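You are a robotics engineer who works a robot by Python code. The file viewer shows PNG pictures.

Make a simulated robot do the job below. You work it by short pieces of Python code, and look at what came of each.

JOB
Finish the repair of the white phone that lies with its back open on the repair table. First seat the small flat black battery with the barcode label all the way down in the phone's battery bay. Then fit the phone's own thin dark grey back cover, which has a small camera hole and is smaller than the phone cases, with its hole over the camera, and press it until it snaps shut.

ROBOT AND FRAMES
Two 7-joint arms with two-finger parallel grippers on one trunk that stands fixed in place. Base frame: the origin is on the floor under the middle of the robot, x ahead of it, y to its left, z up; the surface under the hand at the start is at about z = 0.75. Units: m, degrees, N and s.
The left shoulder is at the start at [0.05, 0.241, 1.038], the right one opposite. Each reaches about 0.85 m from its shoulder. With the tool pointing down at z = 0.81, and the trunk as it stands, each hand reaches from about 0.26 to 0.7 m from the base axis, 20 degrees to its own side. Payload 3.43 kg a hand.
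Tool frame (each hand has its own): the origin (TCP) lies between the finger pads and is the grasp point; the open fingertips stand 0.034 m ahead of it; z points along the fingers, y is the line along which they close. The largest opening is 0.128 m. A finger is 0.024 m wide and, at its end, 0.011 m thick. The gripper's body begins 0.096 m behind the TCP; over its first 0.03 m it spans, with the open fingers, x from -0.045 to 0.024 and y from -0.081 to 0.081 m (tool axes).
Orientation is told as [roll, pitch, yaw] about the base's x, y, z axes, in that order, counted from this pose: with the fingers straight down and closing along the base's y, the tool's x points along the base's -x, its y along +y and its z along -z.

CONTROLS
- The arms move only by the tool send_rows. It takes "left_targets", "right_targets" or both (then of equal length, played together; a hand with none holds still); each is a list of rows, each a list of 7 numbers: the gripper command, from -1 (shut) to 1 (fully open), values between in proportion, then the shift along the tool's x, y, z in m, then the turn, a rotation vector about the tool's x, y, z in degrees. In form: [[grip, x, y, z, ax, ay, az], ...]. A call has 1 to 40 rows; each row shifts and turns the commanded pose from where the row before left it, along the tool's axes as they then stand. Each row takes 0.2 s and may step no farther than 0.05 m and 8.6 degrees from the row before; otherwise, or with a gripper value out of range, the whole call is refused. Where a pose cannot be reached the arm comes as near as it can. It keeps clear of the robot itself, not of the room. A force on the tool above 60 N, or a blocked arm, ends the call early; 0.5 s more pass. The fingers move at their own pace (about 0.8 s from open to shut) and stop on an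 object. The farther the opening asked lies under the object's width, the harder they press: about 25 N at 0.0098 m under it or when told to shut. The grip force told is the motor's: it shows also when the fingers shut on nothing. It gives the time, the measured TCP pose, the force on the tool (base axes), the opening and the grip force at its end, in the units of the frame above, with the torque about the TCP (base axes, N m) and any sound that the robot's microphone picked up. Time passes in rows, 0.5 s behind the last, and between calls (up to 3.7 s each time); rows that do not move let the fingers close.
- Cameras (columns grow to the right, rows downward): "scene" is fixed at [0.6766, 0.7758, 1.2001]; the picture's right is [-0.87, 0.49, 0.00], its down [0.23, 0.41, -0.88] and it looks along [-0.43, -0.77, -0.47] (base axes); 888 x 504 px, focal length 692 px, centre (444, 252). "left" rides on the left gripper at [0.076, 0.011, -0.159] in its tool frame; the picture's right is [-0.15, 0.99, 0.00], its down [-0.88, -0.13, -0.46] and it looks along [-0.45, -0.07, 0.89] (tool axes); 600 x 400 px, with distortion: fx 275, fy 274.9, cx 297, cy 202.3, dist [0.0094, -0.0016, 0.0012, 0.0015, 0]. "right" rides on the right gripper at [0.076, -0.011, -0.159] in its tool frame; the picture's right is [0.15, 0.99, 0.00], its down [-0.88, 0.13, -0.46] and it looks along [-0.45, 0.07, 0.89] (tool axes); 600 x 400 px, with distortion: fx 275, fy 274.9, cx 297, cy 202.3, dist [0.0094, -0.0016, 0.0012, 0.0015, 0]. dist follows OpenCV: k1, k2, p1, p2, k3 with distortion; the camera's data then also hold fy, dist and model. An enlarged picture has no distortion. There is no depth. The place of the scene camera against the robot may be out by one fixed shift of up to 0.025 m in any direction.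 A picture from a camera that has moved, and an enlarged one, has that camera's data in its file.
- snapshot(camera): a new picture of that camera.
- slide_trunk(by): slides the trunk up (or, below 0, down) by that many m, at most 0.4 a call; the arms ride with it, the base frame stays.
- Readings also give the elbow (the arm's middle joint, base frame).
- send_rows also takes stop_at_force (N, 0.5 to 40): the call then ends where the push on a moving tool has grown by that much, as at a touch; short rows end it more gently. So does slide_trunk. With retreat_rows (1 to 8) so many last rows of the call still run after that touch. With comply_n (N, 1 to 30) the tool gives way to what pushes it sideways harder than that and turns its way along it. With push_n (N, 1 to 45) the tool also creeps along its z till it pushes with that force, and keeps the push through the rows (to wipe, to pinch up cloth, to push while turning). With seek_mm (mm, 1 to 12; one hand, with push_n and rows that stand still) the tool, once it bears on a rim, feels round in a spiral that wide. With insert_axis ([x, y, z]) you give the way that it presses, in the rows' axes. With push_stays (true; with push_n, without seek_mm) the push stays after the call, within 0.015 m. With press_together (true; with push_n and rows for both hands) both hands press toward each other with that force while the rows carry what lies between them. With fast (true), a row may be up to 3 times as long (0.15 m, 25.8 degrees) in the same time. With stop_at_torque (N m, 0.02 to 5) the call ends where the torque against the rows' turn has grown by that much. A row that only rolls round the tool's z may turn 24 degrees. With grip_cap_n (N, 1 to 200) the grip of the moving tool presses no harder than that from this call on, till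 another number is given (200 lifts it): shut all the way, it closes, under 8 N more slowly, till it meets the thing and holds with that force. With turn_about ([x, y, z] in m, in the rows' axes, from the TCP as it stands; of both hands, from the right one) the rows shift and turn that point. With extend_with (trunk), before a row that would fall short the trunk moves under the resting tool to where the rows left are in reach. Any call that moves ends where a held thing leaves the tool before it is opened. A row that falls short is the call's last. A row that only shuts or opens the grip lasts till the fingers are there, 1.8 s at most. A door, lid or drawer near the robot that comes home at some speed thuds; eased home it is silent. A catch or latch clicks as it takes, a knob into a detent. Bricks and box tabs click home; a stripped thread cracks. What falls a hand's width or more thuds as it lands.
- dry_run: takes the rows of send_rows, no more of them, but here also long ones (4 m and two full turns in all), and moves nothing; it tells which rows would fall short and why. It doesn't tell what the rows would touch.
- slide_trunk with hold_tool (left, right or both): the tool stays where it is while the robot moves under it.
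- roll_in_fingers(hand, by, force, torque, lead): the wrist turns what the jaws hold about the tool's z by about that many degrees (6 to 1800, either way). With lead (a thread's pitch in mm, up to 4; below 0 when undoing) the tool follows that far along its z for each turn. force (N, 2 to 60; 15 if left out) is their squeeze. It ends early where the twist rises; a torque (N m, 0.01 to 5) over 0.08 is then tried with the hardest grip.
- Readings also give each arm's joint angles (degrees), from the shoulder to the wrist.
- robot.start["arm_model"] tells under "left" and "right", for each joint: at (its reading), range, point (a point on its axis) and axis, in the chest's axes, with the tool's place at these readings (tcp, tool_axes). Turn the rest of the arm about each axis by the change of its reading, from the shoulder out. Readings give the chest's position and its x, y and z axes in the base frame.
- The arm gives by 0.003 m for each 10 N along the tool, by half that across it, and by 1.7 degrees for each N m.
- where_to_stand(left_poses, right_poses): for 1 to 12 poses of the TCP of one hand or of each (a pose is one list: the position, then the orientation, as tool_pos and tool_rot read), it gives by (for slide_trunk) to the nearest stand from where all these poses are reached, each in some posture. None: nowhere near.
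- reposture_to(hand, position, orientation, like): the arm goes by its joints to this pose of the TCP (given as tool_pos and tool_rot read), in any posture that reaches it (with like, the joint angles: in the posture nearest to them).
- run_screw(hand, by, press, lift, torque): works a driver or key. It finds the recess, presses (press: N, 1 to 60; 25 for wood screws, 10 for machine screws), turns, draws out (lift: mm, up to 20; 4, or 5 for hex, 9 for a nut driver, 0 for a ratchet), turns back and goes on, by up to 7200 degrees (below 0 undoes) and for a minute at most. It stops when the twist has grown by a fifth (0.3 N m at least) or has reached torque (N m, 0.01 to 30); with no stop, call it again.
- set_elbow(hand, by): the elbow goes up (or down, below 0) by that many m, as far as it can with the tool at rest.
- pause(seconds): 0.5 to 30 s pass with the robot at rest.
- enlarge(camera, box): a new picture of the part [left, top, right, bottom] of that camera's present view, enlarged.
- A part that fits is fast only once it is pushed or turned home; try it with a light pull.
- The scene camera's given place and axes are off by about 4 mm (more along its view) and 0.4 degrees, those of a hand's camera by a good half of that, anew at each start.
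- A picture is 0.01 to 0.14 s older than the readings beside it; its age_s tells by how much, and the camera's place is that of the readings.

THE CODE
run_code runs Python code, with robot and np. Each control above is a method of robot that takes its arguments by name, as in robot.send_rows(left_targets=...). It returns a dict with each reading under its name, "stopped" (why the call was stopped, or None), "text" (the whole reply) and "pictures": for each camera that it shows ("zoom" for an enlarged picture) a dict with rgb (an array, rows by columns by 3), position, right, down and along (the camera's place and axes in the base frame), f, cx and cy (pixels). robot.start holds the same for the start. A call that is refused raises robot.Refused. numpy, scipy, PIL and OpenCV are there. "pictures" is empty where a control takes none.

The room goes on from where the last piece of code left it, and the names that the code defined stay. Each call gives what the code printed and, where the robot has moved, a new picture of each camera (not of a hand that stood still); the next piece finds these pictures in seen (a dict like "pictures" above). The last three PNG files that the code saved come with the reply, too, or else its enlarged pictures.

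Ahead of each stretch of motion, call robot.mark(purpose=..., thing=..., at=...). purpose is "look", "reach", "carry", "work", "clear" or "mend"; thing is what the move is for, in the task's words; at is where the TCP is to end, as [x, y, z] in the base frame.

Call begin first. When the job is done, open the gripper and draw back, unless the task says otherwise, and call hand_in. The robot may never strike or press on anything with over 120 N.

Request:
begin()

```text
The code runs in /workdir/runs/start0.
t: 0.0
left_tool_pos: [0.2414, 0.2838, 1.0465]
left_tool_rot: [0.0, -0.1, 0.1]
left_wrist_force: [0.1, 0.2, -0.2]
left_ft_torque: [0.01, 0.0, 0.0]
left_opening: 0.1279
left_finger_force: 0.2
left_joint angles: [9.1, 123.1, 34.0, 125.7, -37.3, 99.6, -131.6]
left_elbow: [0.0363, 0.4954, 1.2174]
right_tool_pos: [0.3666, 0.0642, 0.9901]
right_tool_rot: [0.0, 0.0, -0.1]
right_wrist_force: [-0.1, 0.0, -0.6]
right_ft_torque: [-0.02, 0.02, -0.02]
right_opening: 0.1279
right_finger_force: 0.1
right_joint angles: [111.0, 0.8, -78.6, 84.5, -69.7, 102.9, -91.9]
right_elbow: [0.3374, -0.2261, 1.1552]
trunk travel left (down, up): [-0.209, 0.192]
chest position: [-0.0002, -0.0002, 1.0382]
chest axes: [[1.0, 0.0, 0.0], [0.0, 1.0, 0.0], [0.0, 0.0, 1.0]]
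at 0 s; pictures: scene, right, left
```

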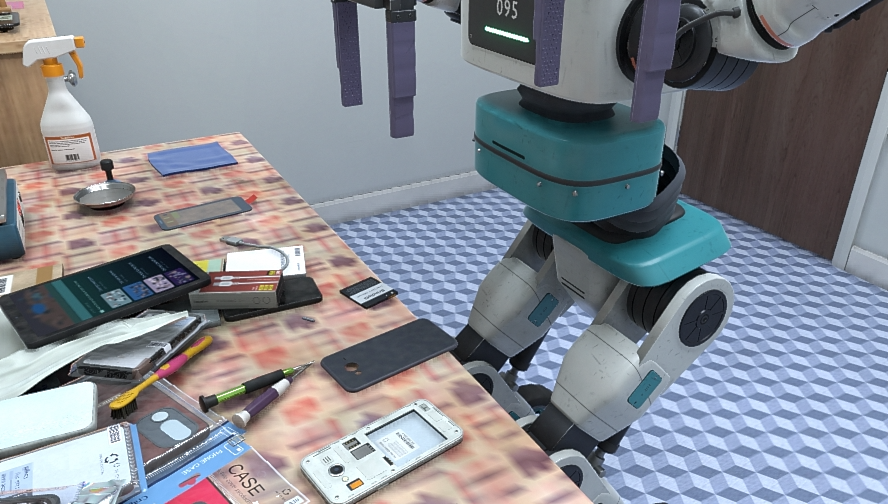

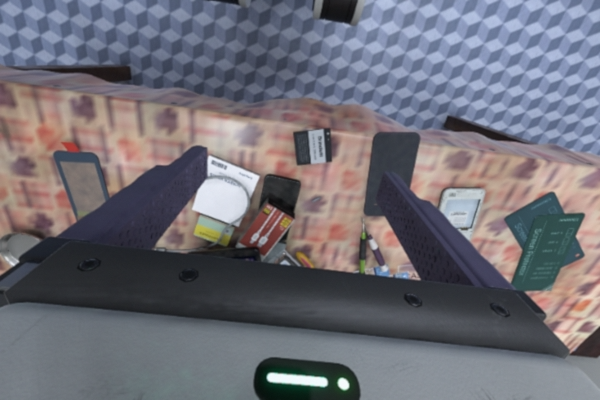

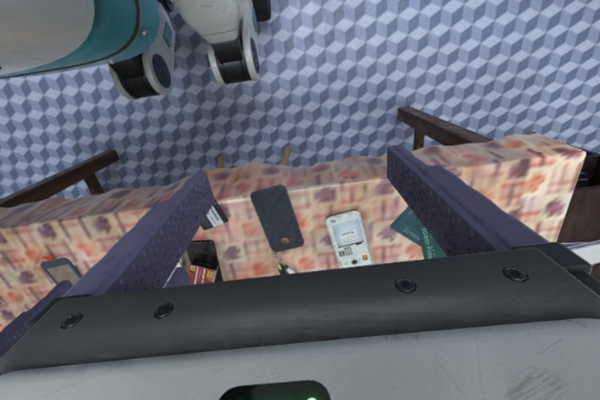

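```python
import json
print(robot.start.keys())
for k,v in robot.start['pictures'].items():
    print(k,{a:b for a,b in v.items() if a!='rgb'})
print(robot.start['arm_model'])
from PIL import Image
def save(p,name): Image.fromarray(np.asarray(p['rgb']).astype(np.uint8)).save(name)
Z={}
for nm,cam,box in [('ph','scene',[290,385,480,504]),('cv','scene',[300,300,480,410]),('bt','scene',[320,260,420,325])]:
    r=robot.enlarge(camera=cam,box=box); Z[nm]=r['pictures']['zoom']; save(Z[nm],nm+'.png'); print({a:b for a,b in Z[nm].items() if a!='rgb'},Z[nm]['rgb'].shape)
```

```text
dict_keys(['stopped', 'text', 't', 'left_tool_pos', 'left_tool_rot', 'left_wrist_force', 'left_ft_torque', 'left_opening', 'left_finger_force', 'left_joint angles', 'left_elbow', 'right_tool_pos', 'right_tool_rot', 'right_wrist_force', 'right_ft_torque', 'right_opening', 'right_finger_force', 'right_joint angles', 'right_elbow', 'trunk travel left (down, up)', 'chest position', 'chest axes', 'pictures', 'arm_model'])
scene {'position': array([0.6766, 0.7758, 1.2001]), 'right': array([-0.8739,  0.4861,  0.    ]), 'down': array([ 0.2268,  0.4076, -0.8845]), 'along': array([-0.43  , -0.773 , -0.4665]), 'f': 692.4, 'cx': 444.0, 'cy': 252.0, 'age_s': 0.028}
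right {'position': array([0.291 , 0.0527, 1.1504]), 'right': array([-1.469e-01,  9.891e-01,  4.000e-04]), 'down': array([0.8809, 0.1307, 0.4549]), 'along': array([ 0.4499,  0.0672, -0.8905]), 'f': 275.0, 'cx': 297.0, 'cy': 202.3, 'fy': 274.9, 'dist': array([ 0.0094, -0.0016,  0.0012,  0.0015,  0.    ]), 'model': 'radial', 'age_s': 0.021}
left {'position': array([0.1658, 0.2948, 1.2065]), 'right': array([1.446e-01, 9.895e-01, 6.000e-04]), 'down': array([ 0.8791, -0.1288,  0.4589]), 'along': array([ 0.4542, -0.0658, -0.8885]), 'f': 275.0, 'cx': 297.0, 'cy': 202.3, 'fy': 274.9, 'dist': array([ 0.0094, -0.0016,  0.0012,  0.0015,  0.    ]), 'model': 'radial', 'age_s': 0.052}
{'left': {'at': [9.1, 123.1, 34.02, 125.65, -37.31, 99.63, -131.57], 'range': [[-66.0, 170.0], [-23.0, 147.0], [-147.0, 147.0], [2.0, 144.0], [-164.0, 164.0], [-115.0, 115.0], [-172.0, 172.0]], 'point': [[0.05, 0.1768, 0.0], [0.05, 0.2412, 0.0], [0.042, 0.3191, 0.0502], [0.0381, 0.4947, 0.179], [0.1083, 0.4341, 0.2109], [0.2419, 0.2838, 0.2452], [0.242, 0.2838, 0.1902]], 'axis': [[0.0, -1.0, 0.0], [0.9874, 0.0, 0.1582], [0.0864, -0.8377, -0.5393], [0.6623, 0.4526, -0.5971], [-0.6551, 0.7366, -0.1683], [0.7472, 0.6646, 0.0005], [-0.001, 0.0004, 1.0]], 'slides': [False, False, False, False, False, False, False], 'tcp': [0.2421, 0.2837, 0.0092], 'tool_axes': [[-1.0, -0.0016, -0.001], [-0.0016, 1.0, -0.0004], [0.001, -0.0004, -1.0]]}, 'right': {'at': [110.97, 0.85, -78.6, 84.47, -69.72, 102.87, -91.95], 'range': [[-66.0, 170.0], [-23.0, 147.0], [-147.0, 147.0], [2.0, 144.0], [-164.0, 164.0], [-115.0, 115.0], [-172.0, 172.0]], 'point': [[0.05, -0.1767, 0.0], [0.05, -0.2411, 0.0], [0.1368, -0.2425, 0.0333], [0.3383, -0.2261, 0.1147], [0.3602, -0.1348, 0.1429], [0.3669, 0.064, 0.1884], [0.3669, 0.064, 0.1334]],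 'axis': [[0.0, -1.0, 0.0], [0.3578, 0.0, -0.9338], [0.9337, -0.0148, 0.3578], [-0.3535, -0.1976, 0.9143], [0.033, 0.9742, 0.2232], [-0.9994, 0.0338, 0.0], [0.0, 0.0004, -1.0]], 'slides': [False, False, False, False, False, False, False], 'tcp': [0.3669, 0.0641, -0.0476], 'tool_axes': [[-1.0, -0.0002, 0.0], [-0.0002, 1.0, 0.0004], [0.0, 0.0004, -1.0]]}}
{'position': array([0.6766, 0.7758, 1.2001]), 'right': array([-0.8739,  0.4861,  0.    ]), 'down': array([ 0.2268,  0.4076, -0.8845]), 'along': array([-0.43  , -0.773 , -0.4665]), 'f': 2932.4, 'cx': 693.9, 'cy': -563.3, 'age_s': 0.028} (504, 888, 3)
{'position': array([0.6766, 0.7758, 1.2001]), 'right': array([-0.8739,  0.4861,  0.    ]), 'down': array([ 0.2268,  0.4076, -0.8845]), 'along': array([-0.43  , -0.773 , -0.4665]), 'f': 3172.3, 'cx': 691.4, 'cy': -219.9, 'age_s': 0.028} (504, 888, 3)
{'position': array([0.6766, 0.7758, 1.2001]), 'right': array([-0.8739,  0.4861,  0.    ]), 'down': array([ 0.2268,  0.4076, -0.8845]), 'along': array([-0.43  , -0.773 , -0.4665]), 'f': 5368.5, 'cx': 1017.8, 'cy': -62.0, 'age_s': 0.028} (504, 888, 3)
at 0 s; pictures: ph.png, cv.png, bt.png
```

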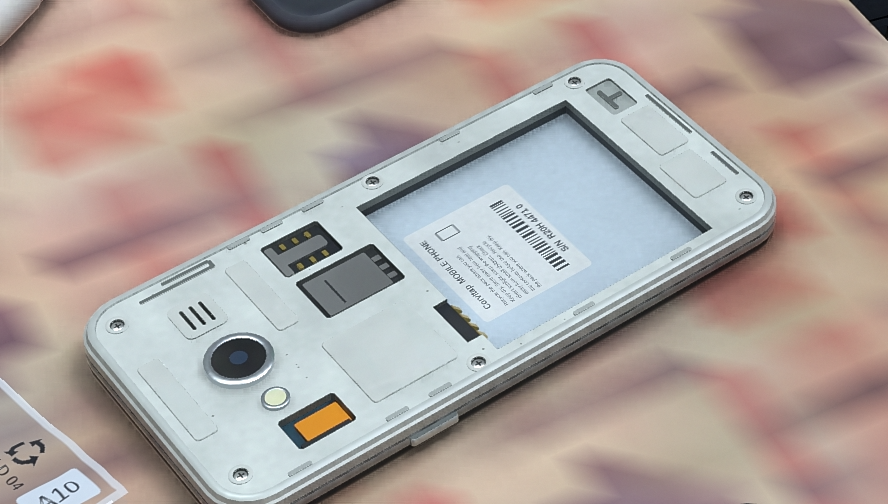

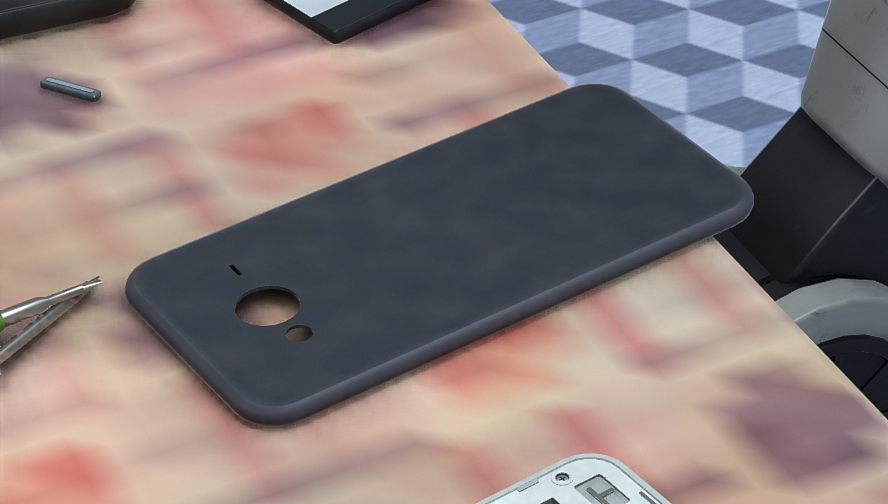

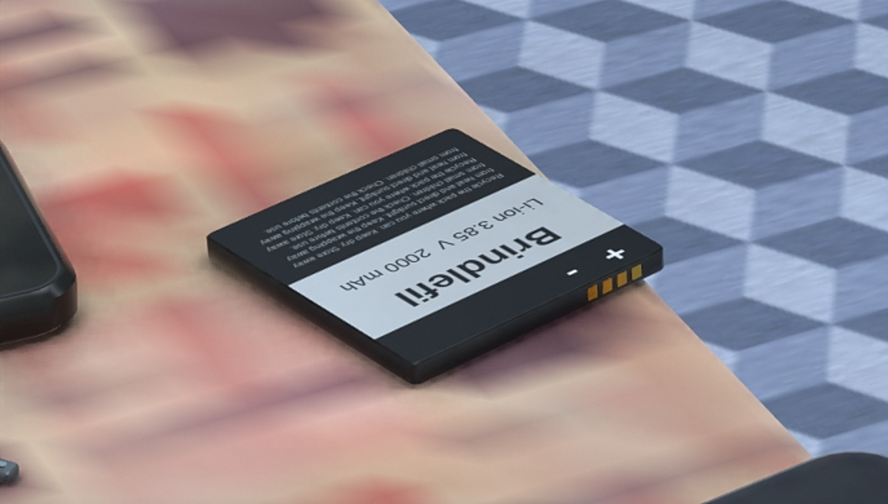

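```python
for nm,cam,box in [('rb','right',[270,115,360,175]),('rc','right',[340,120,500,240]),('lp','left',[235,175,385,280])]:
    r=robot.enlarge(camera=cam,box=box); Z[nm]=r['pictures']['zoom']; save(Z[nm],nm+'.png'); print({a:b for a,b in Z[nm].items() if a!='rgb'},Z[nm]['rgb'].shape)
```

```text
{'position': array([0.291 , 0.0527, 1.1504]), 'right': array([-1.469e-01,  9.891e-01,  4.000e-04]), 'down': array([0.8809, 0.1307, 0.4549]), 'along': array([ 0.4499,  0.0672, -0.8905]), 'f': 1811.0, 'cx': 181.7, 'cy': 575.6, 'age_s': 0.021} (396, 600, 3)
{'position': array([0.291 , 0.0527, 1.1504]), 'right': array([-1.469e-01,  9.891e-01,  4.000e-04]), 'down': array([0.8809, 0.1307, 0.4549]), 'along': array([ 0.4499,  0.0672, -0.8905]), 'f': 907.3, 'cx': -103.3, 'cy': 271.3, 'age_s': 0.021} (396, 600, 3)
{'position': array([0.1658, 0.2948, 1.2065]), 'right': array([1.446e-01, 9.895e-01, 6.000e-04]), 'down': array([ 0.8791, -0.1288,  0.4589]), 'along': array([ 0.4542, -0.0658, -0.8885]), 'f': 1037.1, 'cx': 251.3, 'cy': 102.9, 'age_s': 0.052} (396, 600, 3)
at 0 s; pictures: rb.png, rc.png, lp.png
```

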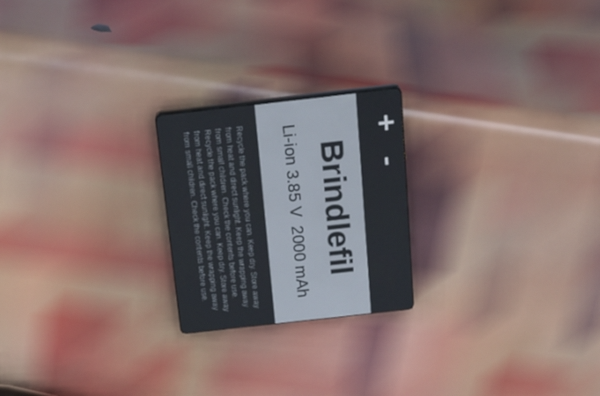

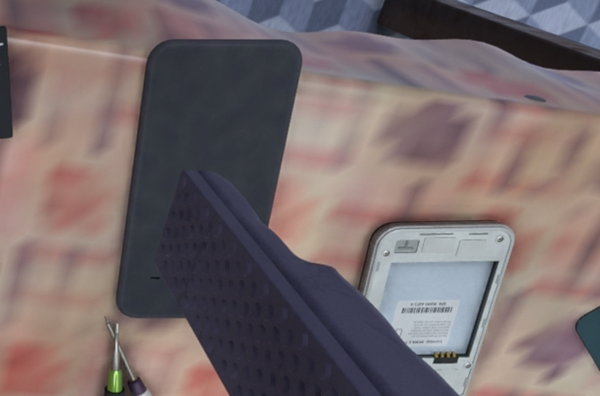

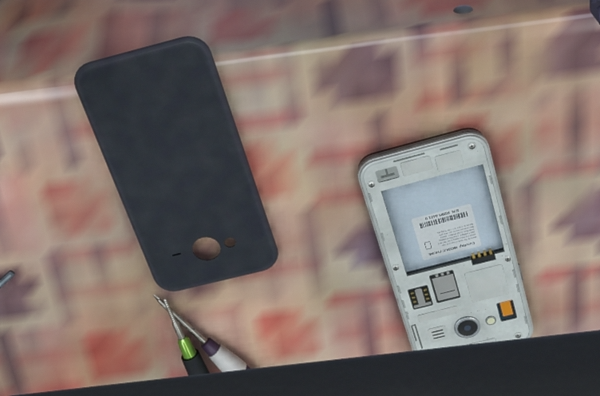

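```python
for nm,cam,box in [('lph','left',[305,203,395,270]),('rph','right',[420,180,510,240]),('s1','scene',[0,180,340,400])]:
    r=robot.enlarge(camera=cam,box=box); Z[nm]=r['pictures']['zoom']; save(Z[nm],nm+'.png'); print({a:b for a,b in Z[nm].items() if a in ('f','cx','cy')},Z[nm]['rgb'].shape)
```

```text
{'f': 1625.7, 'cx': -12.7, 'cy': -3.9} (396, 600, 3)
{'f': 1818.4, 'cx': -803.5, 'cy': 147.7} (396, 600, 3)
{'f': 1586.1, 'cx': 1017.2, 'cy': 164.9} (504, 888, 3)
at 0 s; pictures: lph.png, rph.png, s1.png
```

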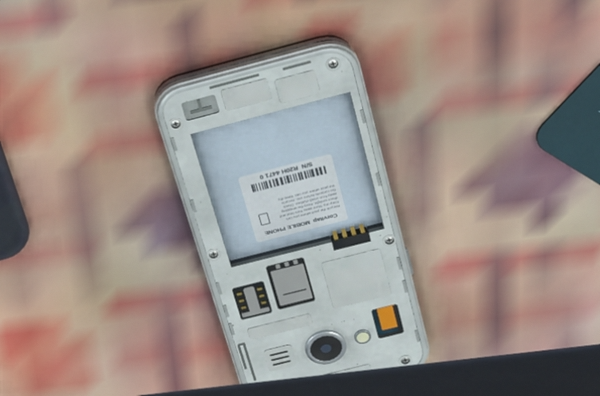

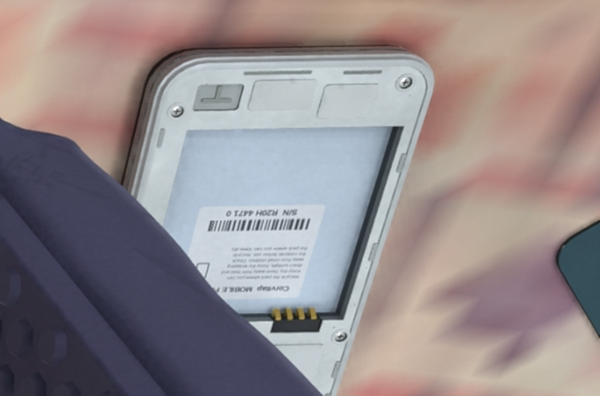

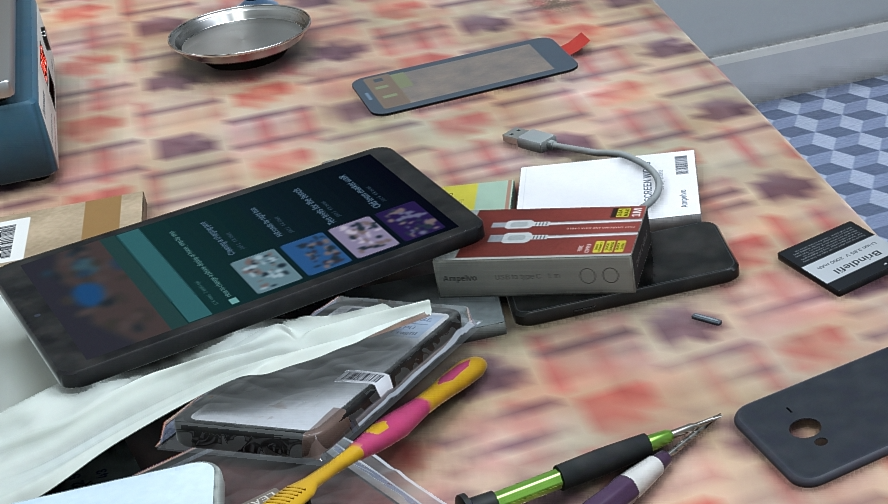

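```python
import cv2
from scipy.spatial.transform import Rotation as Rot
from scipy.optimize import least_squares
np.set_printoptions(precision=4,suppress=True,linewidth=150)
def ray(p,u,v):
    if 'dist' in p and p.get('dist') is not None:
        K=np.array([[p['f'],0,p['cx']],[0,p.get('fy',p['f']),p['cy']],[0,0,1]])
        x,y=cv2.undistortPoints(np.array([[[u,v]]],float),K,np.array(p['dist']))[0,0]
    else:
        x,y=(u-p['cx'])/p['f'],(v-p['cy'])/p['f']
    d=x*np.array(p['right'])+y*np.array(p['down'])+np.array(p['along'])
    return np.array(p['position']),d/np.linalg.norm(d)
def onz(p,u,v,z):
    o,d=ray(p,u,v); return o+d*(z-o[2])/d[2]
def tri(obs):
    A=np.zeros((3,3));b=np.zeros(3);rs=[ray(*o) for o in obs]
    for o,d in rs:
        M=np.eye(3)-np.outer(d,d);A+=M;b+=M@o
    X=np.linalg.solve(A,b)
    return X,np.array([np.linalg.norm(np.cross(X-o,d)) for o,d in rs])
def proj(p,X):
    X=np.atleast_2d(X)-p['position']; z=X@p['along']
    return np.stack([p['cx']+p['f']*(X@p['right'])/z,p['cy']+p['f']*(X@p['down'])/z],-1)
F={
's_nr':dict(ph=(574,81),lph=(176,124),rph=(177,111)),
's_nl':dict(ph=(746,196),lph=(333,63),rph=(405,81)),
's_ml':dict(ph=(478,362),lph=(389,240),rph=(340,336)),
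's_mr':dict(ph=(372,181),lph=(213,254)),
's_fl':dict(ph=(240,474),lph=(405,360)),
'cam':dict(ph=(238,357),lph=(326,348)),
'b_nr':dict(ph=(566,100),lph=(189,134),rph=(186,129)),
'b_nl':dict(ph=(712,228),lph=(350,92),rph=(404,126)),
'b_fr':dict(ph=(357,209),lph=(231,266)),
'bat1':dict(bt=(455,127),rb=(156,113)),
'bat2':dict(bt=(664,246),rb=(401,87)),
'bat3':dict(bt=(415,365),rb=(414,308)),
'bat4':dict(bt=(206,236),rb=(182,334)),
'lab1':dict(bt=(537,175),rb=(255,104)),
'lab2':dict(bt=(624,224),rb=(356,93)),
'lab3':dict(bt=(373,339),rb=(371,313)),
'lab4':dict(bt=(288,286),rb=(275,323)),
'hole':dict(cv=(268,306),lp=(207,248)),
'slot':dict(cv=(236,269),lp=(177,254),rc=(155,278)),
}
for k,o in F.items():
    X,e=tri([(Z[n],*uv) for n,uv in o.items()]); s=''
    hh=[(Z[n],*uv) for n,uv in o.items() if n[0] in 'lr']
    if len(hh)==2: s=tri(hh)
    print(k,X,e,s)
```

```text
s_nr [0.4466 0.3125 0.762 ] [0.003  0.0027 0.0031] (array([0.4469, 0.3145, 0.7588]), array([0.0023, 0.0023]))
s_nl [0.4313 0.3632 0.7617] [0.0029 0.0029 0.0031] (array([0.4317, 0.3657, 0.7583]), array([0.0024, 0.0024]))
s_ml [0.5018 0.3787 0.7617] [0.0031 0.0027 0.0035] (array([0.502 , 0.3808, 0.7592]), array([0.0026, 0.0026]))
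s_mr [0.501  0.3213 0.7636] [0.002 0.002] 
s_fl [0.5555 0.3836 0.7638] [0.0019 0.0019] 
cam [0.5453 0.3566 0.765 ] [0.002 0.002] 
b_nr [0.451  0.3166 0.7616] [0.0027 0.0024 0.0031] (array([0.4511, 0.3183, 0.7592]), array([0.0023, 0.0023]))
b_nl [0.4425 0.3681 0.7618] [0.0028 0.0028 0.0031] (array([0.4429, 0.3705, 0.7587]), array([0.0025, 0.0025]))
b_fr [0.5071 0.327  0.763 ] [0.0019 0.0019] 
bat1 [0.3816 0.0593 0.7585] [0.0025 0.0025] 
bat2 [0.3682 0.1103 0.7588] [0.0022 0.0022] 
bat3 [0.4165 0.1232 0.7583] [0.0024 0.0024] 
bat4 [0.4304 0.0721 0.7583] [0.0026 0.0026] 
lab1 [0.3764 0.0801 0.7586] [0.0023 0.0023] 
lab2 [0.3708 0.1011 0.7588] [0.0022 0.0022] 
lab3 [0.4192 0.1137 0.7585] [0.0026 0.0026] 
lab4 [0.4247 0.0926 0.7583] [0.0026 0.0026] 
hole [0.4776 0.2249 0.7594] [0.0022 0.0022] 
slot [0.4774 0.208  0.7584] [0.0032 0.0021 0.0029] (array([0.4773, 0.2092, 0.756 ]), array([0.0018, 0.0018]))
at 0 s; pictures: none, as the robot has not moved
```

```python
for nm,cam,box in [('sfr','scene',[300,60,448,144]),('sfl','scene',[520,50,680,135]),('lf','left',[170,110,440,230])]:
    r=robot.enlarge(camera=cam,box=box); Z[nm]=r['pictures']['zoom']; save(Z[nm],nm+'.png'); print({a:b for a,b in Z[nm].items() if a in ('f','cx','cy')},Z[nm]['rgb'].shape)
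```

```text
{'f': 4154.2, 'cx': 864.0, 'cy': 1152.0} (504, 888, 3)
{'f': 3842.6, 'cx': -421.8, 'cy': 1137.2} (504, 888, 3)
{'f': 612.4, 'cx': 282.8, 'cy': 269.7} (396, 600, 3)
at 0 s; pictures: sfr.png, sfl.png, lf.png
```

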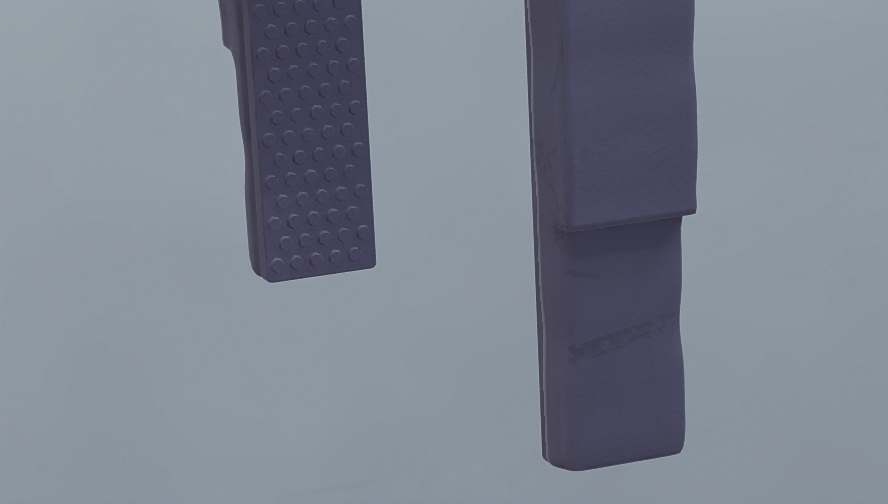

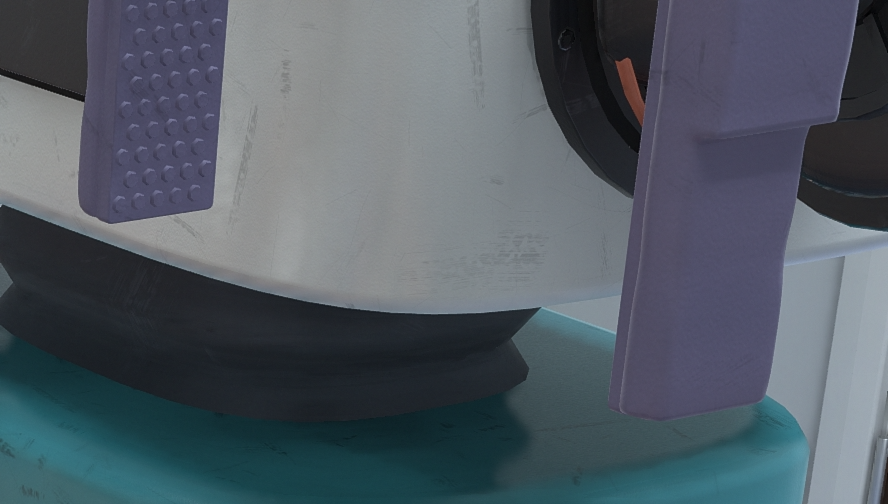

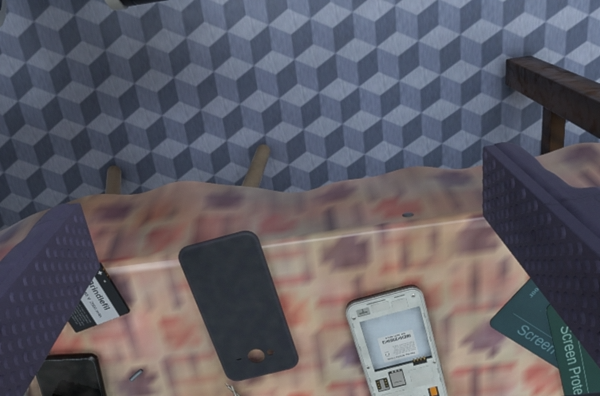

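```python
R0=np.diag([-1.,1,-1])
def Rof(rpy): return Rot.from_euler('xyz',rpy,degrees=True).as_matrix()@R0
def rpyof(R): return Rot.from_matrix(R@R0.T).as_euler('xyz',degrees=True)
st=robot.start
def corners(r,h):
    p=np.array(r[h+'_tool_pos']);R=Rof(r[h+'_tool_rot']);w=r[h+'_opening']/2
    return np.array([p+R@np.array([sx*.012,sy*w,.034]) for sy in(-1,1) for sx in (-1,1)])
print(proj(Z['sfr'],corners(st,'right')))
print(proj(Z['sfl'],corners(st,'left')))
print(proj(Z['lf'],corners(st,'left')))
ims=[]
for nm,cam,box in [('lf1','left',[160,150,260,216]),('lf2','left',[340,130,440,196]),('rf1','right',[155,130,255,196]),('rf2','right',[335,150,435,216])]:
    r=robot.enlarge(camera=cam,box=box); Z[nm]=r['pictures']['zoom']; im=Z[nm]['rgb'].copy()
    pp=proj(Z[nm],corners(st,cam)); print(nm,pp, Z[nm]['f'])
    for u,v in pp: cv2.circle(im,(int(round(u)),int(round(v))),3,(0,255,0),1)
    ims.append(im)
Image.fromarray(np.vstack([np.hstack(ims[:2]),np.hstack(ims[2:])])).save('f.png')
print(r.keys()); print(r['text'])
```

```text
[[288.9726 323.0835]
 [398.3019 306.6321]
 [559.0608 504.5421]
 [679.0706 483.4485]]
[[124.7839 276.3567]
 [230.2725 259.5696]
 [613.8793 468.0746]
 [728.1218 445.3168]]
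[[109.1681 263.4766]
 [ 89.6008 200.4732]
 [473.474  214.2909]
 [473.0706 145.8731]]
lf1 [[ 354.3042  296.7545]
 [ 301.654   127.2297]
 [1334.5514  164.4095]
 [1333.4657  -19.6841]] 1647.8
lf2 [[-722.4958  416.5545]
 [-775.146   247.0297]
 [ 257.7514  284.2095]
 [ 256.6657  100.1159]] 1647.8
rf1 [[ 339.7842  289.9787]
 [ 341.5821  106.5549]
 [1316.9105  423.6433]
 [1369.6479  254.9119]] 1645.7
rf2 [[-737.0677  170.0959]
 [-735.2674  -13.5619]
 [ 241.3055  303.9311]
 [ 294.1102  134.9844]] 1647.8
dict_keys(['stopped', 'text', '5.99 times; it has an f, cx and cy of its own', 'pictures'])
5.99 times; it has an f, cx and cy of its own
at 0 s; pictures: f.png
```

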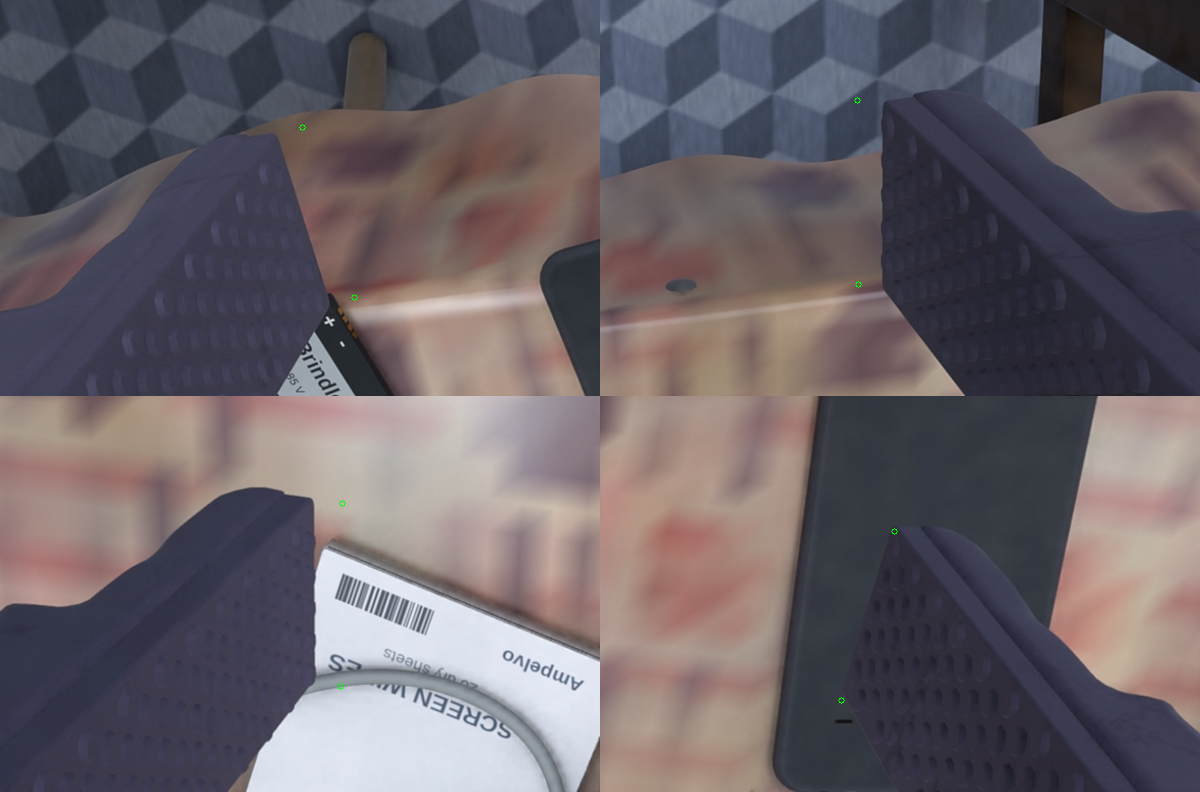

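```python
import time
def mosaic(cam,box,zoom=4):
    W,H=(888,504) if cam=='scene' else (600,396)
    f0,cx0,cy0=(692.4,444,252) if cam=='scene' else (275,297,202.3)
    FW,FH=(888,504) if cam=='scene' else (600,400)
    tw,th=int(W/zoom),int(H/zoom)
    l,t,r_,b=box
    f=f0*zoom; cx=(cx0-l)*zoom; cy=(cy0-t)*zoom
    out=np.zeros((int((b-t)*zoom),int((r_-l)*zoom),3),np.uint8)
    nx=max(1,int(np.ceil((r_-l-tw)/(tw*.9)))+1); ny=max(1,int(np.ceil((b-t-th)/(th*.9)))+1)
    for y in np.linspace(t,max(t,b-th),ny):
        for x in np.linspace(l,max(l,r_-tw),nx):
            x=int(min(x,FW-tw));y=int(min(y,FH-th))
            p=robot.enlarge(camera=cam,box=[x,y,x+tw,y+th])['pictures']['zoom']
            s=f/p['f']; M=np.array([[s,0,cx-s*p['cx']],[0,s,cy-s*p['cy']]])
            w=cv2.warpAffine(p['rgb'],M,out.shape[1::-1],flags=cv2.INTER_CUBIC)
            m=cv2.warpAffine(np.ones(p['rgb'].shape[:2],np.uint8),M,out.shape[1::-1],flags=cv2.INTER_NEAREST)
            m=cv2.erode(m,np.ones((5,5),np.uint8))>0
            out[m]=w[m]
    return dict(rgb=out,position=p['position'],right=p['right'],down=p['down'],along=p['along'],f=f,cx=cx,cy=cy,cam=cam)
def rect(p,z,c,size,res,ang=0):
    # picture: up = direction ang, left = ang+90
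    n=int(size[0]/res);m=int(size[1]/res)
    a=np.radians(ang);ex=np.array([np.cos(a),np.sin(a),0]);ey=np.array([-np.sin(a),np.cos(a),0])
    I,J=np.mgrid[0:n,0:m]
    X=np.array([c[0],c[1],z])+(n/2-I)[...,None]*res*ex+(m/2-J)[...,None]*res*ey
    uv=proj(p,X.reshape(-1,3)).reshape(n,m,2).astype(np.float32)
    return cv2.remap(p['rgb'],uv[...,0],uv[...,1],cv2.INTER_CUBIC),X
t0=time.time()
M={}
M['s0']=mosaic('scene',[140,170,620,504],5)
M['l0']=mosaic('left',[170,130,590,290],5)
M['r0']=mosaic('right',[40,85,600,290],5)
print(time.time()-t0)
ims=[rect(M[k],0.752,(0.48,0.2),(0.28,0.7),0.0006)[0] for k in ('s0','l0','r0')]
Image.fromarray(np.vstack(ims)).save('r.png')
```

```text
25.21683621406555
at 0 s; pictures: r.png
```

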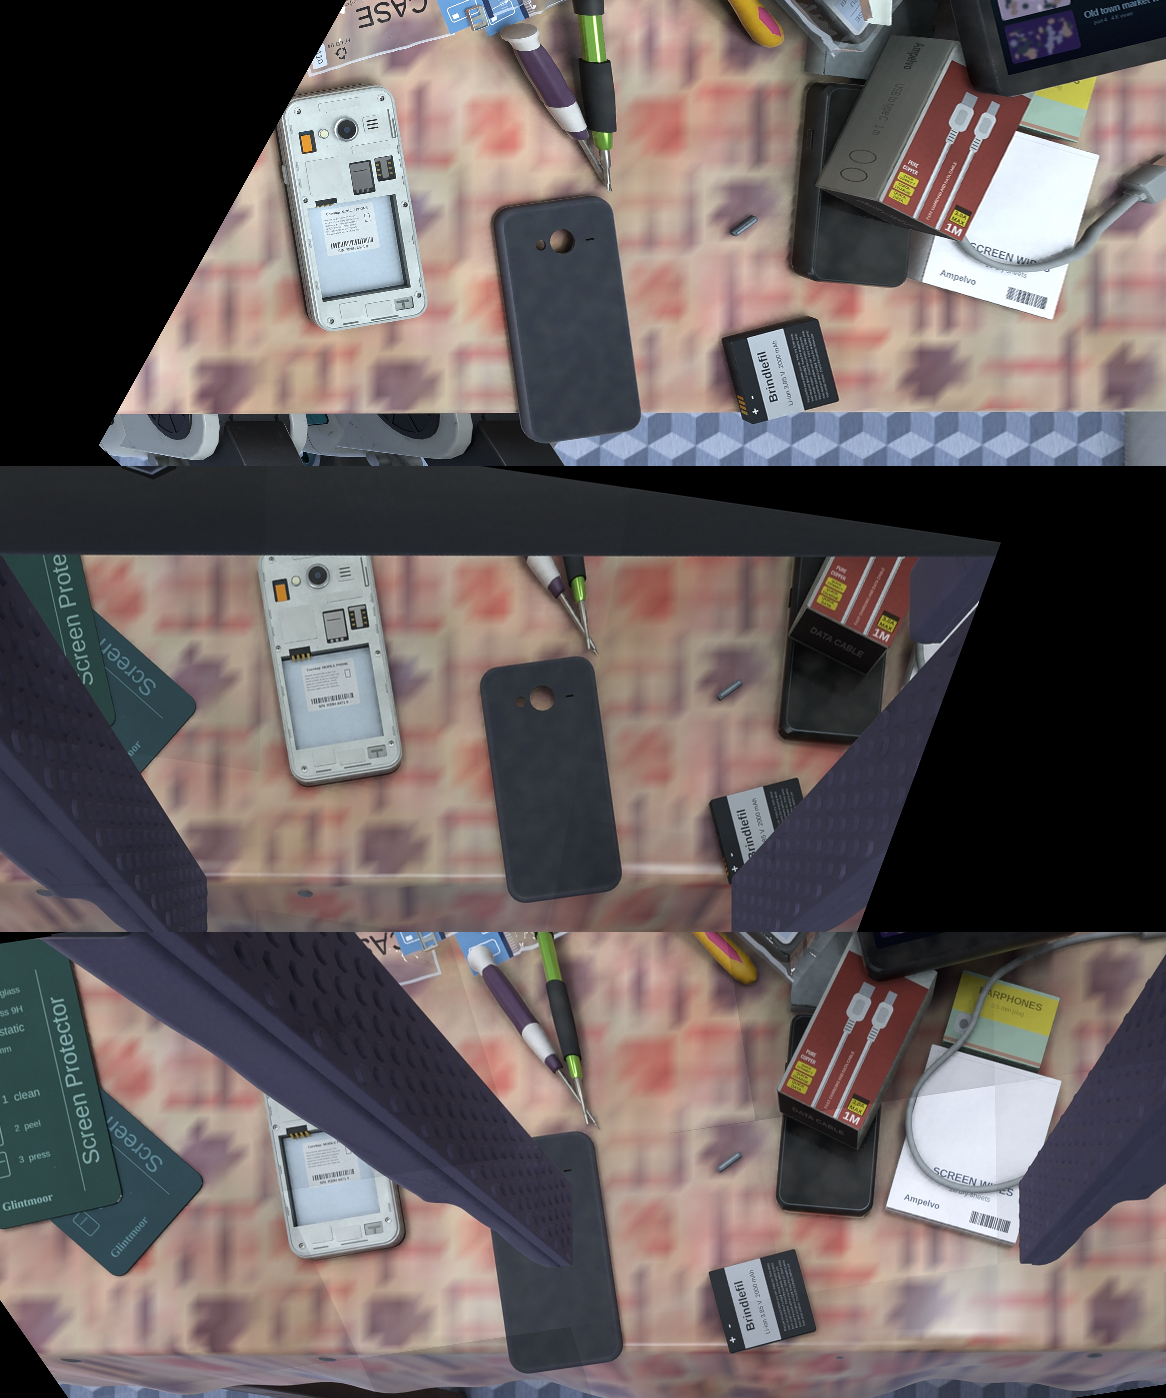

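```python
CAL={c:np.zeros(6) for c in ('scene','left','right')}
def corr(p,c=None,extra=None):
    c=CAL[p['cam']] if c is None else c
    if extra is not None: c=c+extra
    A=np.stack([p['right'],p['down'],p['along']],1); U,_,Vt=np.linalg.svd(A);A=U@Vt
    q=dict(p); q['position']=p['position']+A@c[:3]; B=A@Rot.from_rotvec(c[3:]).as_matrix()
    q['right'],q['down'],q['along']=B.T; return q
for k in Z: Z[k]['cam']={'l':'left','r':'right'}.get(k[0],'scene')
def prep(im,s1,s2):
    g=np.log(im.astype(np.float32)+10); return cv2.GaussianBlur(g,(0,0),s1)-cv2.GaussianBlur(g,(0,0),s2)
def match(pa,pb,X,size,srch,res,s1=1.5,s2=25):
    a,_=rect(pa,X[2],X[:2],(size+2*srch,)*2,res); b,_=rect(pb,X[2],X[:2],(size+2*srch,)*2,res)
    k=int(round(srch/res))
    if (a[k:-k,k:-k].sum(-1)==0).any(): return None
    A=prep(a,s1,s2)[k:-k,k:-k];B=prep(b,s1,s2)
    C=cv2.matchTemplate(B,A,cv2.TM_CCOEFF_NORMED); i,j=np.unravel_index(C.argmax(),C.shape)
    if min(i,j)==0 or max(i,j)>=C.shape[0]-1: return None
    di=.5*(C[i-1,j]-C[i+1,j])/(C[i-1,j]-2*C[i,j]+C[i+1,j]);dj=.5*(C[i,j-1]-C[i,j+1])/(C[i,j-1]-2*C[i,j]+C[i,j+1])
    Xb=np.array(X)+np.array([-(i+di-k)*res,-(j+dj-k)*res,0])
    return proj(pb,Xb)[0],C.max(),Xb-X
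V={**Z,**M}
TR=[]  # tracks: dict(kind,X,obs)
for x in np.arange(0.40,0.56,0.03):
    for y in np.arange(-0.12,0.46,0.03):
        X=np.array([x,y,0.752]); 
        for ref,others in (('s0',('l0','r0')),):
            obs={ref:proj(V[ref],X)[0]}
            for o in others:
                m=match(V[ref],V[o],X,0.036,0.014,0.0004)
                if m and m[1]>0.93: obs[o]=m[0]
            if len(obs)>1: TR.append(dict(kind='table',X=X,obs=obs))
print(len(TR),sum(len(t['obs'])==3 for t in TR))
for k,o in F.items():
    TR.append(dict(kind='free',name=k,X=tri([(Z[n],*uv) for n,uv in o.items()])[0],obs={n:np.array(uv,float) for n,uv in o.items()}))
# finger corner observations: view, hand, reading, sx, sy, uv
FO=[('sfr','right',st,-1,-1,(268,283)),('sfr','right',st,1,-1,(377,267)),('sfr','right',st,-1,1,(542,461)),
    ('sfl','left',st,-1,-1,(108,224)),('sfl','left',st,1,-1,(213,208)),('sfl','left',st,-1,1,(608,409)),
    ('lf1','left',st,1,-1,(275,134)),('lf1','left',st,-1,-1,(329,303)),('lf2','left',st,1,1,(283,100)),('lf2','left',st,-1,1,(283,288)),
    ('rf1','right',st,1,-1,(314,102)),('rf1','right',st,-1,-1,(314,288)),('rf2','right',st,1,1,(295,130)),('rf2','right',st,-1,1,(244,298))]
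def BA(TR,FO,grp={},verbose=True):
    cams=['scene','left','right']; groups=sorted(set(grp.values()))
    def unpack(x):
        c={n:x[6*i:6*i+6] for i,n in enumerate(cams)}; fg=x[18:21]; zt=x[21]
        g={n:x[22+6*i:28+6*i] for i,n in enumerate(groups)}
        return c,fg,zt,g
    used=set(n for t in TR for n in t['obs'])|set(f[0] for f in FO)
    def views(x):
        c,fg,zt,g=unpack(x); return {n:corr(V[n],c[V[n]['cam']],g[grp[n]] if n in grp else None) for n in used}
    def res(x,ret=False):
        c,fg,zt,g=unpack(x); W=views(x); r=[];pts=[]
        for t in TR:
            A=np.zeros((3,3));b=np.zeros(3);rs=[]
            for n,uv in t['obs'].items():
                o,d=ray(W[n],*uv);Mm=np.eye(3)-np.outer(d,d);w=1/(np.linalg.norm(t['X']-o)*(0.0006 if t['kind']=='table' else 0.0004));A+=Mm*w*w;b+=Mm@o*w*w;rs.append((o,Mm,w))
            if t['kind']=='table': A[2,2]+=1e12;b[2]+=1e12*zt
            X=np.linalg.solve(A,b); e=np.concatenate([Mm@(X-o)*w for o,Mm,w in rs]); r.append(e); pts.append((X,np.abs(e).max()))
        fr=[]
        for n,h,rd,sx,sy,uv in FO:
            X=np.array(rd[h+'_tool_pos'])+Rof(rd[h+'_tool_rot'])@np.array([sx*(.012+fg[0]),sy*(rd[h+'_opening']/2+fg[1]),.034+fg[2]])
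            o,d=ray(corr(V[n],c[V[n]['cam']]),*uv); fr.append(np.cross(X-o,d)/(0.0005 if V[n]['cam']=='scene' else 0.0003))
        r+=fr
        r.append(c['scene']/np.array([.012]*3+[.007]*3))
        for n in('left','right'): r.append(c[n]/np.array([.002,.002,.003]+[.004]*3))
        r.append(fg/np.array([.0005,.001,.001]))
        for n in groups: r.append(g[n]/np.array([.0004]*3+[.001]*3))
        if ret: return pts,fr,W
        return np.concatenate(r)
    x0=np.concatenate([CAL[n] for n in cams]+[np.zeros(3),[0.752],np.zeros(6*len(groups))])
    s=least_squares(res,x0,loss='soft_l1',x_scale=1e-3)
    c,fg,zt,g=unpack(s.x); pts,fr,W=res(s.x,True)
    sd=np.sqrt(np.diag(np.linalg.inv(s.jac.T@s.jac)))
    if verbose:
        for i,n in enumerate(cams): print(n,c[n][:3]*1e3,np.degrees(c[n][3:]),'sd',sd[6*i:6*i+3]*1e3)
        print('finger',fg*1e3,'table',zt,sd[21]); print('finger res',np.array([np.linalg.norm(f) for f in fr]))
        for n in groups: print(n,g[n][:3]*1e3,np.degrees(g[n][3:]))
        print('res pct',np.percentile([p[1] for p in pts],[50,80,95,100]))
    for t,p in zip(TR,pts): t['Xs'],t['e']=p
    return c,fg,zt,g,W
c,fg,zt,g,W=BA(TR,FO)
TR=[t for t in TR if t['e']<3]
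c,fg,zt,g,W=BA(TR,FO)
CAL.update(c)
for t in TR:
    if 'name' in t: print(t['name'],t['Xs'],round(t['e'],1))
```

```text
20 6
scene [3.3265 7.6958 5.3805] [ 0.0834 -0.0447  0.2121] sd [1.4991 1.868  1.6179]
left [ 0.3143 -0.9075  6.0766] [-0.019  -0.0418 -0.086 ] sd [0.4131 0.7106 1.3488]
right [ 1.5906 -0.3569  1.7155] [-0.3061 -0.062   0.2717] sd [0.4519 0.775  1.3259]
finger [-0.1825  0.9627 -0.883 ] table 0.7504739352303746 0.0015115515850414253
finger res [0.262  0.4411 0.2309 0.2241 0.1547 0.3041 0.5287 0.933  0.1521 0.3763 0.3567 0.9849 0.4514 0.1422]
res pct [0.2979 0.7043 3.0382 5.7357]
scene [2.8901 8.8228 5.2666] [ 0.156  -0.0027  0.1611] sd [1.499  1.7738 1.6031]
left [ 0.3907 -0.7803  6.3369] [ 0.0369 -0.0595 -0.1024] sd [0.41   0.6785 1.2865]
right [ 1.6788 -0.1109  1.886 ] [-0.2179 -0.0833  0.2715] sd [0.4543 0.7403 1.2654]
finger [-0.1874  0.9433 -0.7576] table 0.749911357814448 0.0014288190968720009
finger res [0.2265 0.3619 0.406  0.3473 0.3393 0.2261 0.5664 0.8693 0.1005 0.2943 0.3575 0.947  0.3944 0.2128]
res pct [0.2965 0.5705 0.7633 3.1638]
s_nr [0.4478 0.3146 0.7581] 0.4
s_nl [0.4327 0.3652 0.7579] 0.3
s_ml [0.5029 0.3805 0.7582] 0.2
s_mr [0.5003 0.3222 0.7581] 0.0
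s_fl [0.5545 0.3843 0.7583] 0.1
cam [0.5443 0.3573 0.7596] 0.2
b_nr [0.4522 0.3186 0.7578] 0.9
b_nl [0.4439 0.3701 0.7581] 0.2
b_fr [0.5063 0.3279 0.7576] 0.3
bat1 [0.3821 0.0623 0.7537] 0.3
bat2 [0.369  0.1138 0.754 ] 0.1
bat3 [0.4174 0.1266 0.7539] 0.5
bat4 [0.4311 0.0751 0.754 ] 0.6
lab1 [0.3771 0.0833 0.7538] 0.1
lab2 [0.3717 0.1045 0.754 ] 0.1
lab3 [0.42   0.117  0.7541] 0.2
lab4 [0.4255 0.0958 0.754 ] 0.3
hole [0.4768 0.2262 0.7543] 0.3
slot [0.4782 0.21   0.7546] 0.7
at 0 s; pictures: none, as the robot has not moved
```

```python
def grid(im,res,step=0.01):
    im=im.copy();n,m=im.shape[:2];ov=im.copy()
    for k in range(-20,21):
        i=int(round(n/2-k*step/res));j=int(round(m/2-k*step/res))
        col=(255,255,0) if k==0 else (0,255,0)
        cv2.line(ov,(0,i),(m,i),col,1);cv2.line(ov,(j,0),(j,n),col,1)
    return cv2.addWeighted(im,.75,ov,.25,0)
def gam(im,g=0.6): return (255*(im/255.)**g).astype(np.uint8)
def sv(im,n): Image.fromarray(im).save(n)
sv(np.hstack([grid(gam(rect(corr(M[k]),0.754,(0.400,0.0944),(0.07,0.07),0.000125,14.6)[0]),0.000125) for k in('s0','r0')]),'a.png')
sv(np.hstack([grid(rect(corr(M[k]),0.758,(0.4985,0.353),(0.16,0.09),0.0002,9.2)[0],0.0002) for k in('s0','l0','r0')]),'b.png')
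sv(np.hstack([grid(gam(rect(corr(M[k]),0.7543,(0.43,0.219),(0.16,0.09),0.0002,8.5)[0]),0.0002) for k in('s0','l0','r0')]),'c.png')
```

```text
at 0 s; pictures: a.png, b.png, c.png
```

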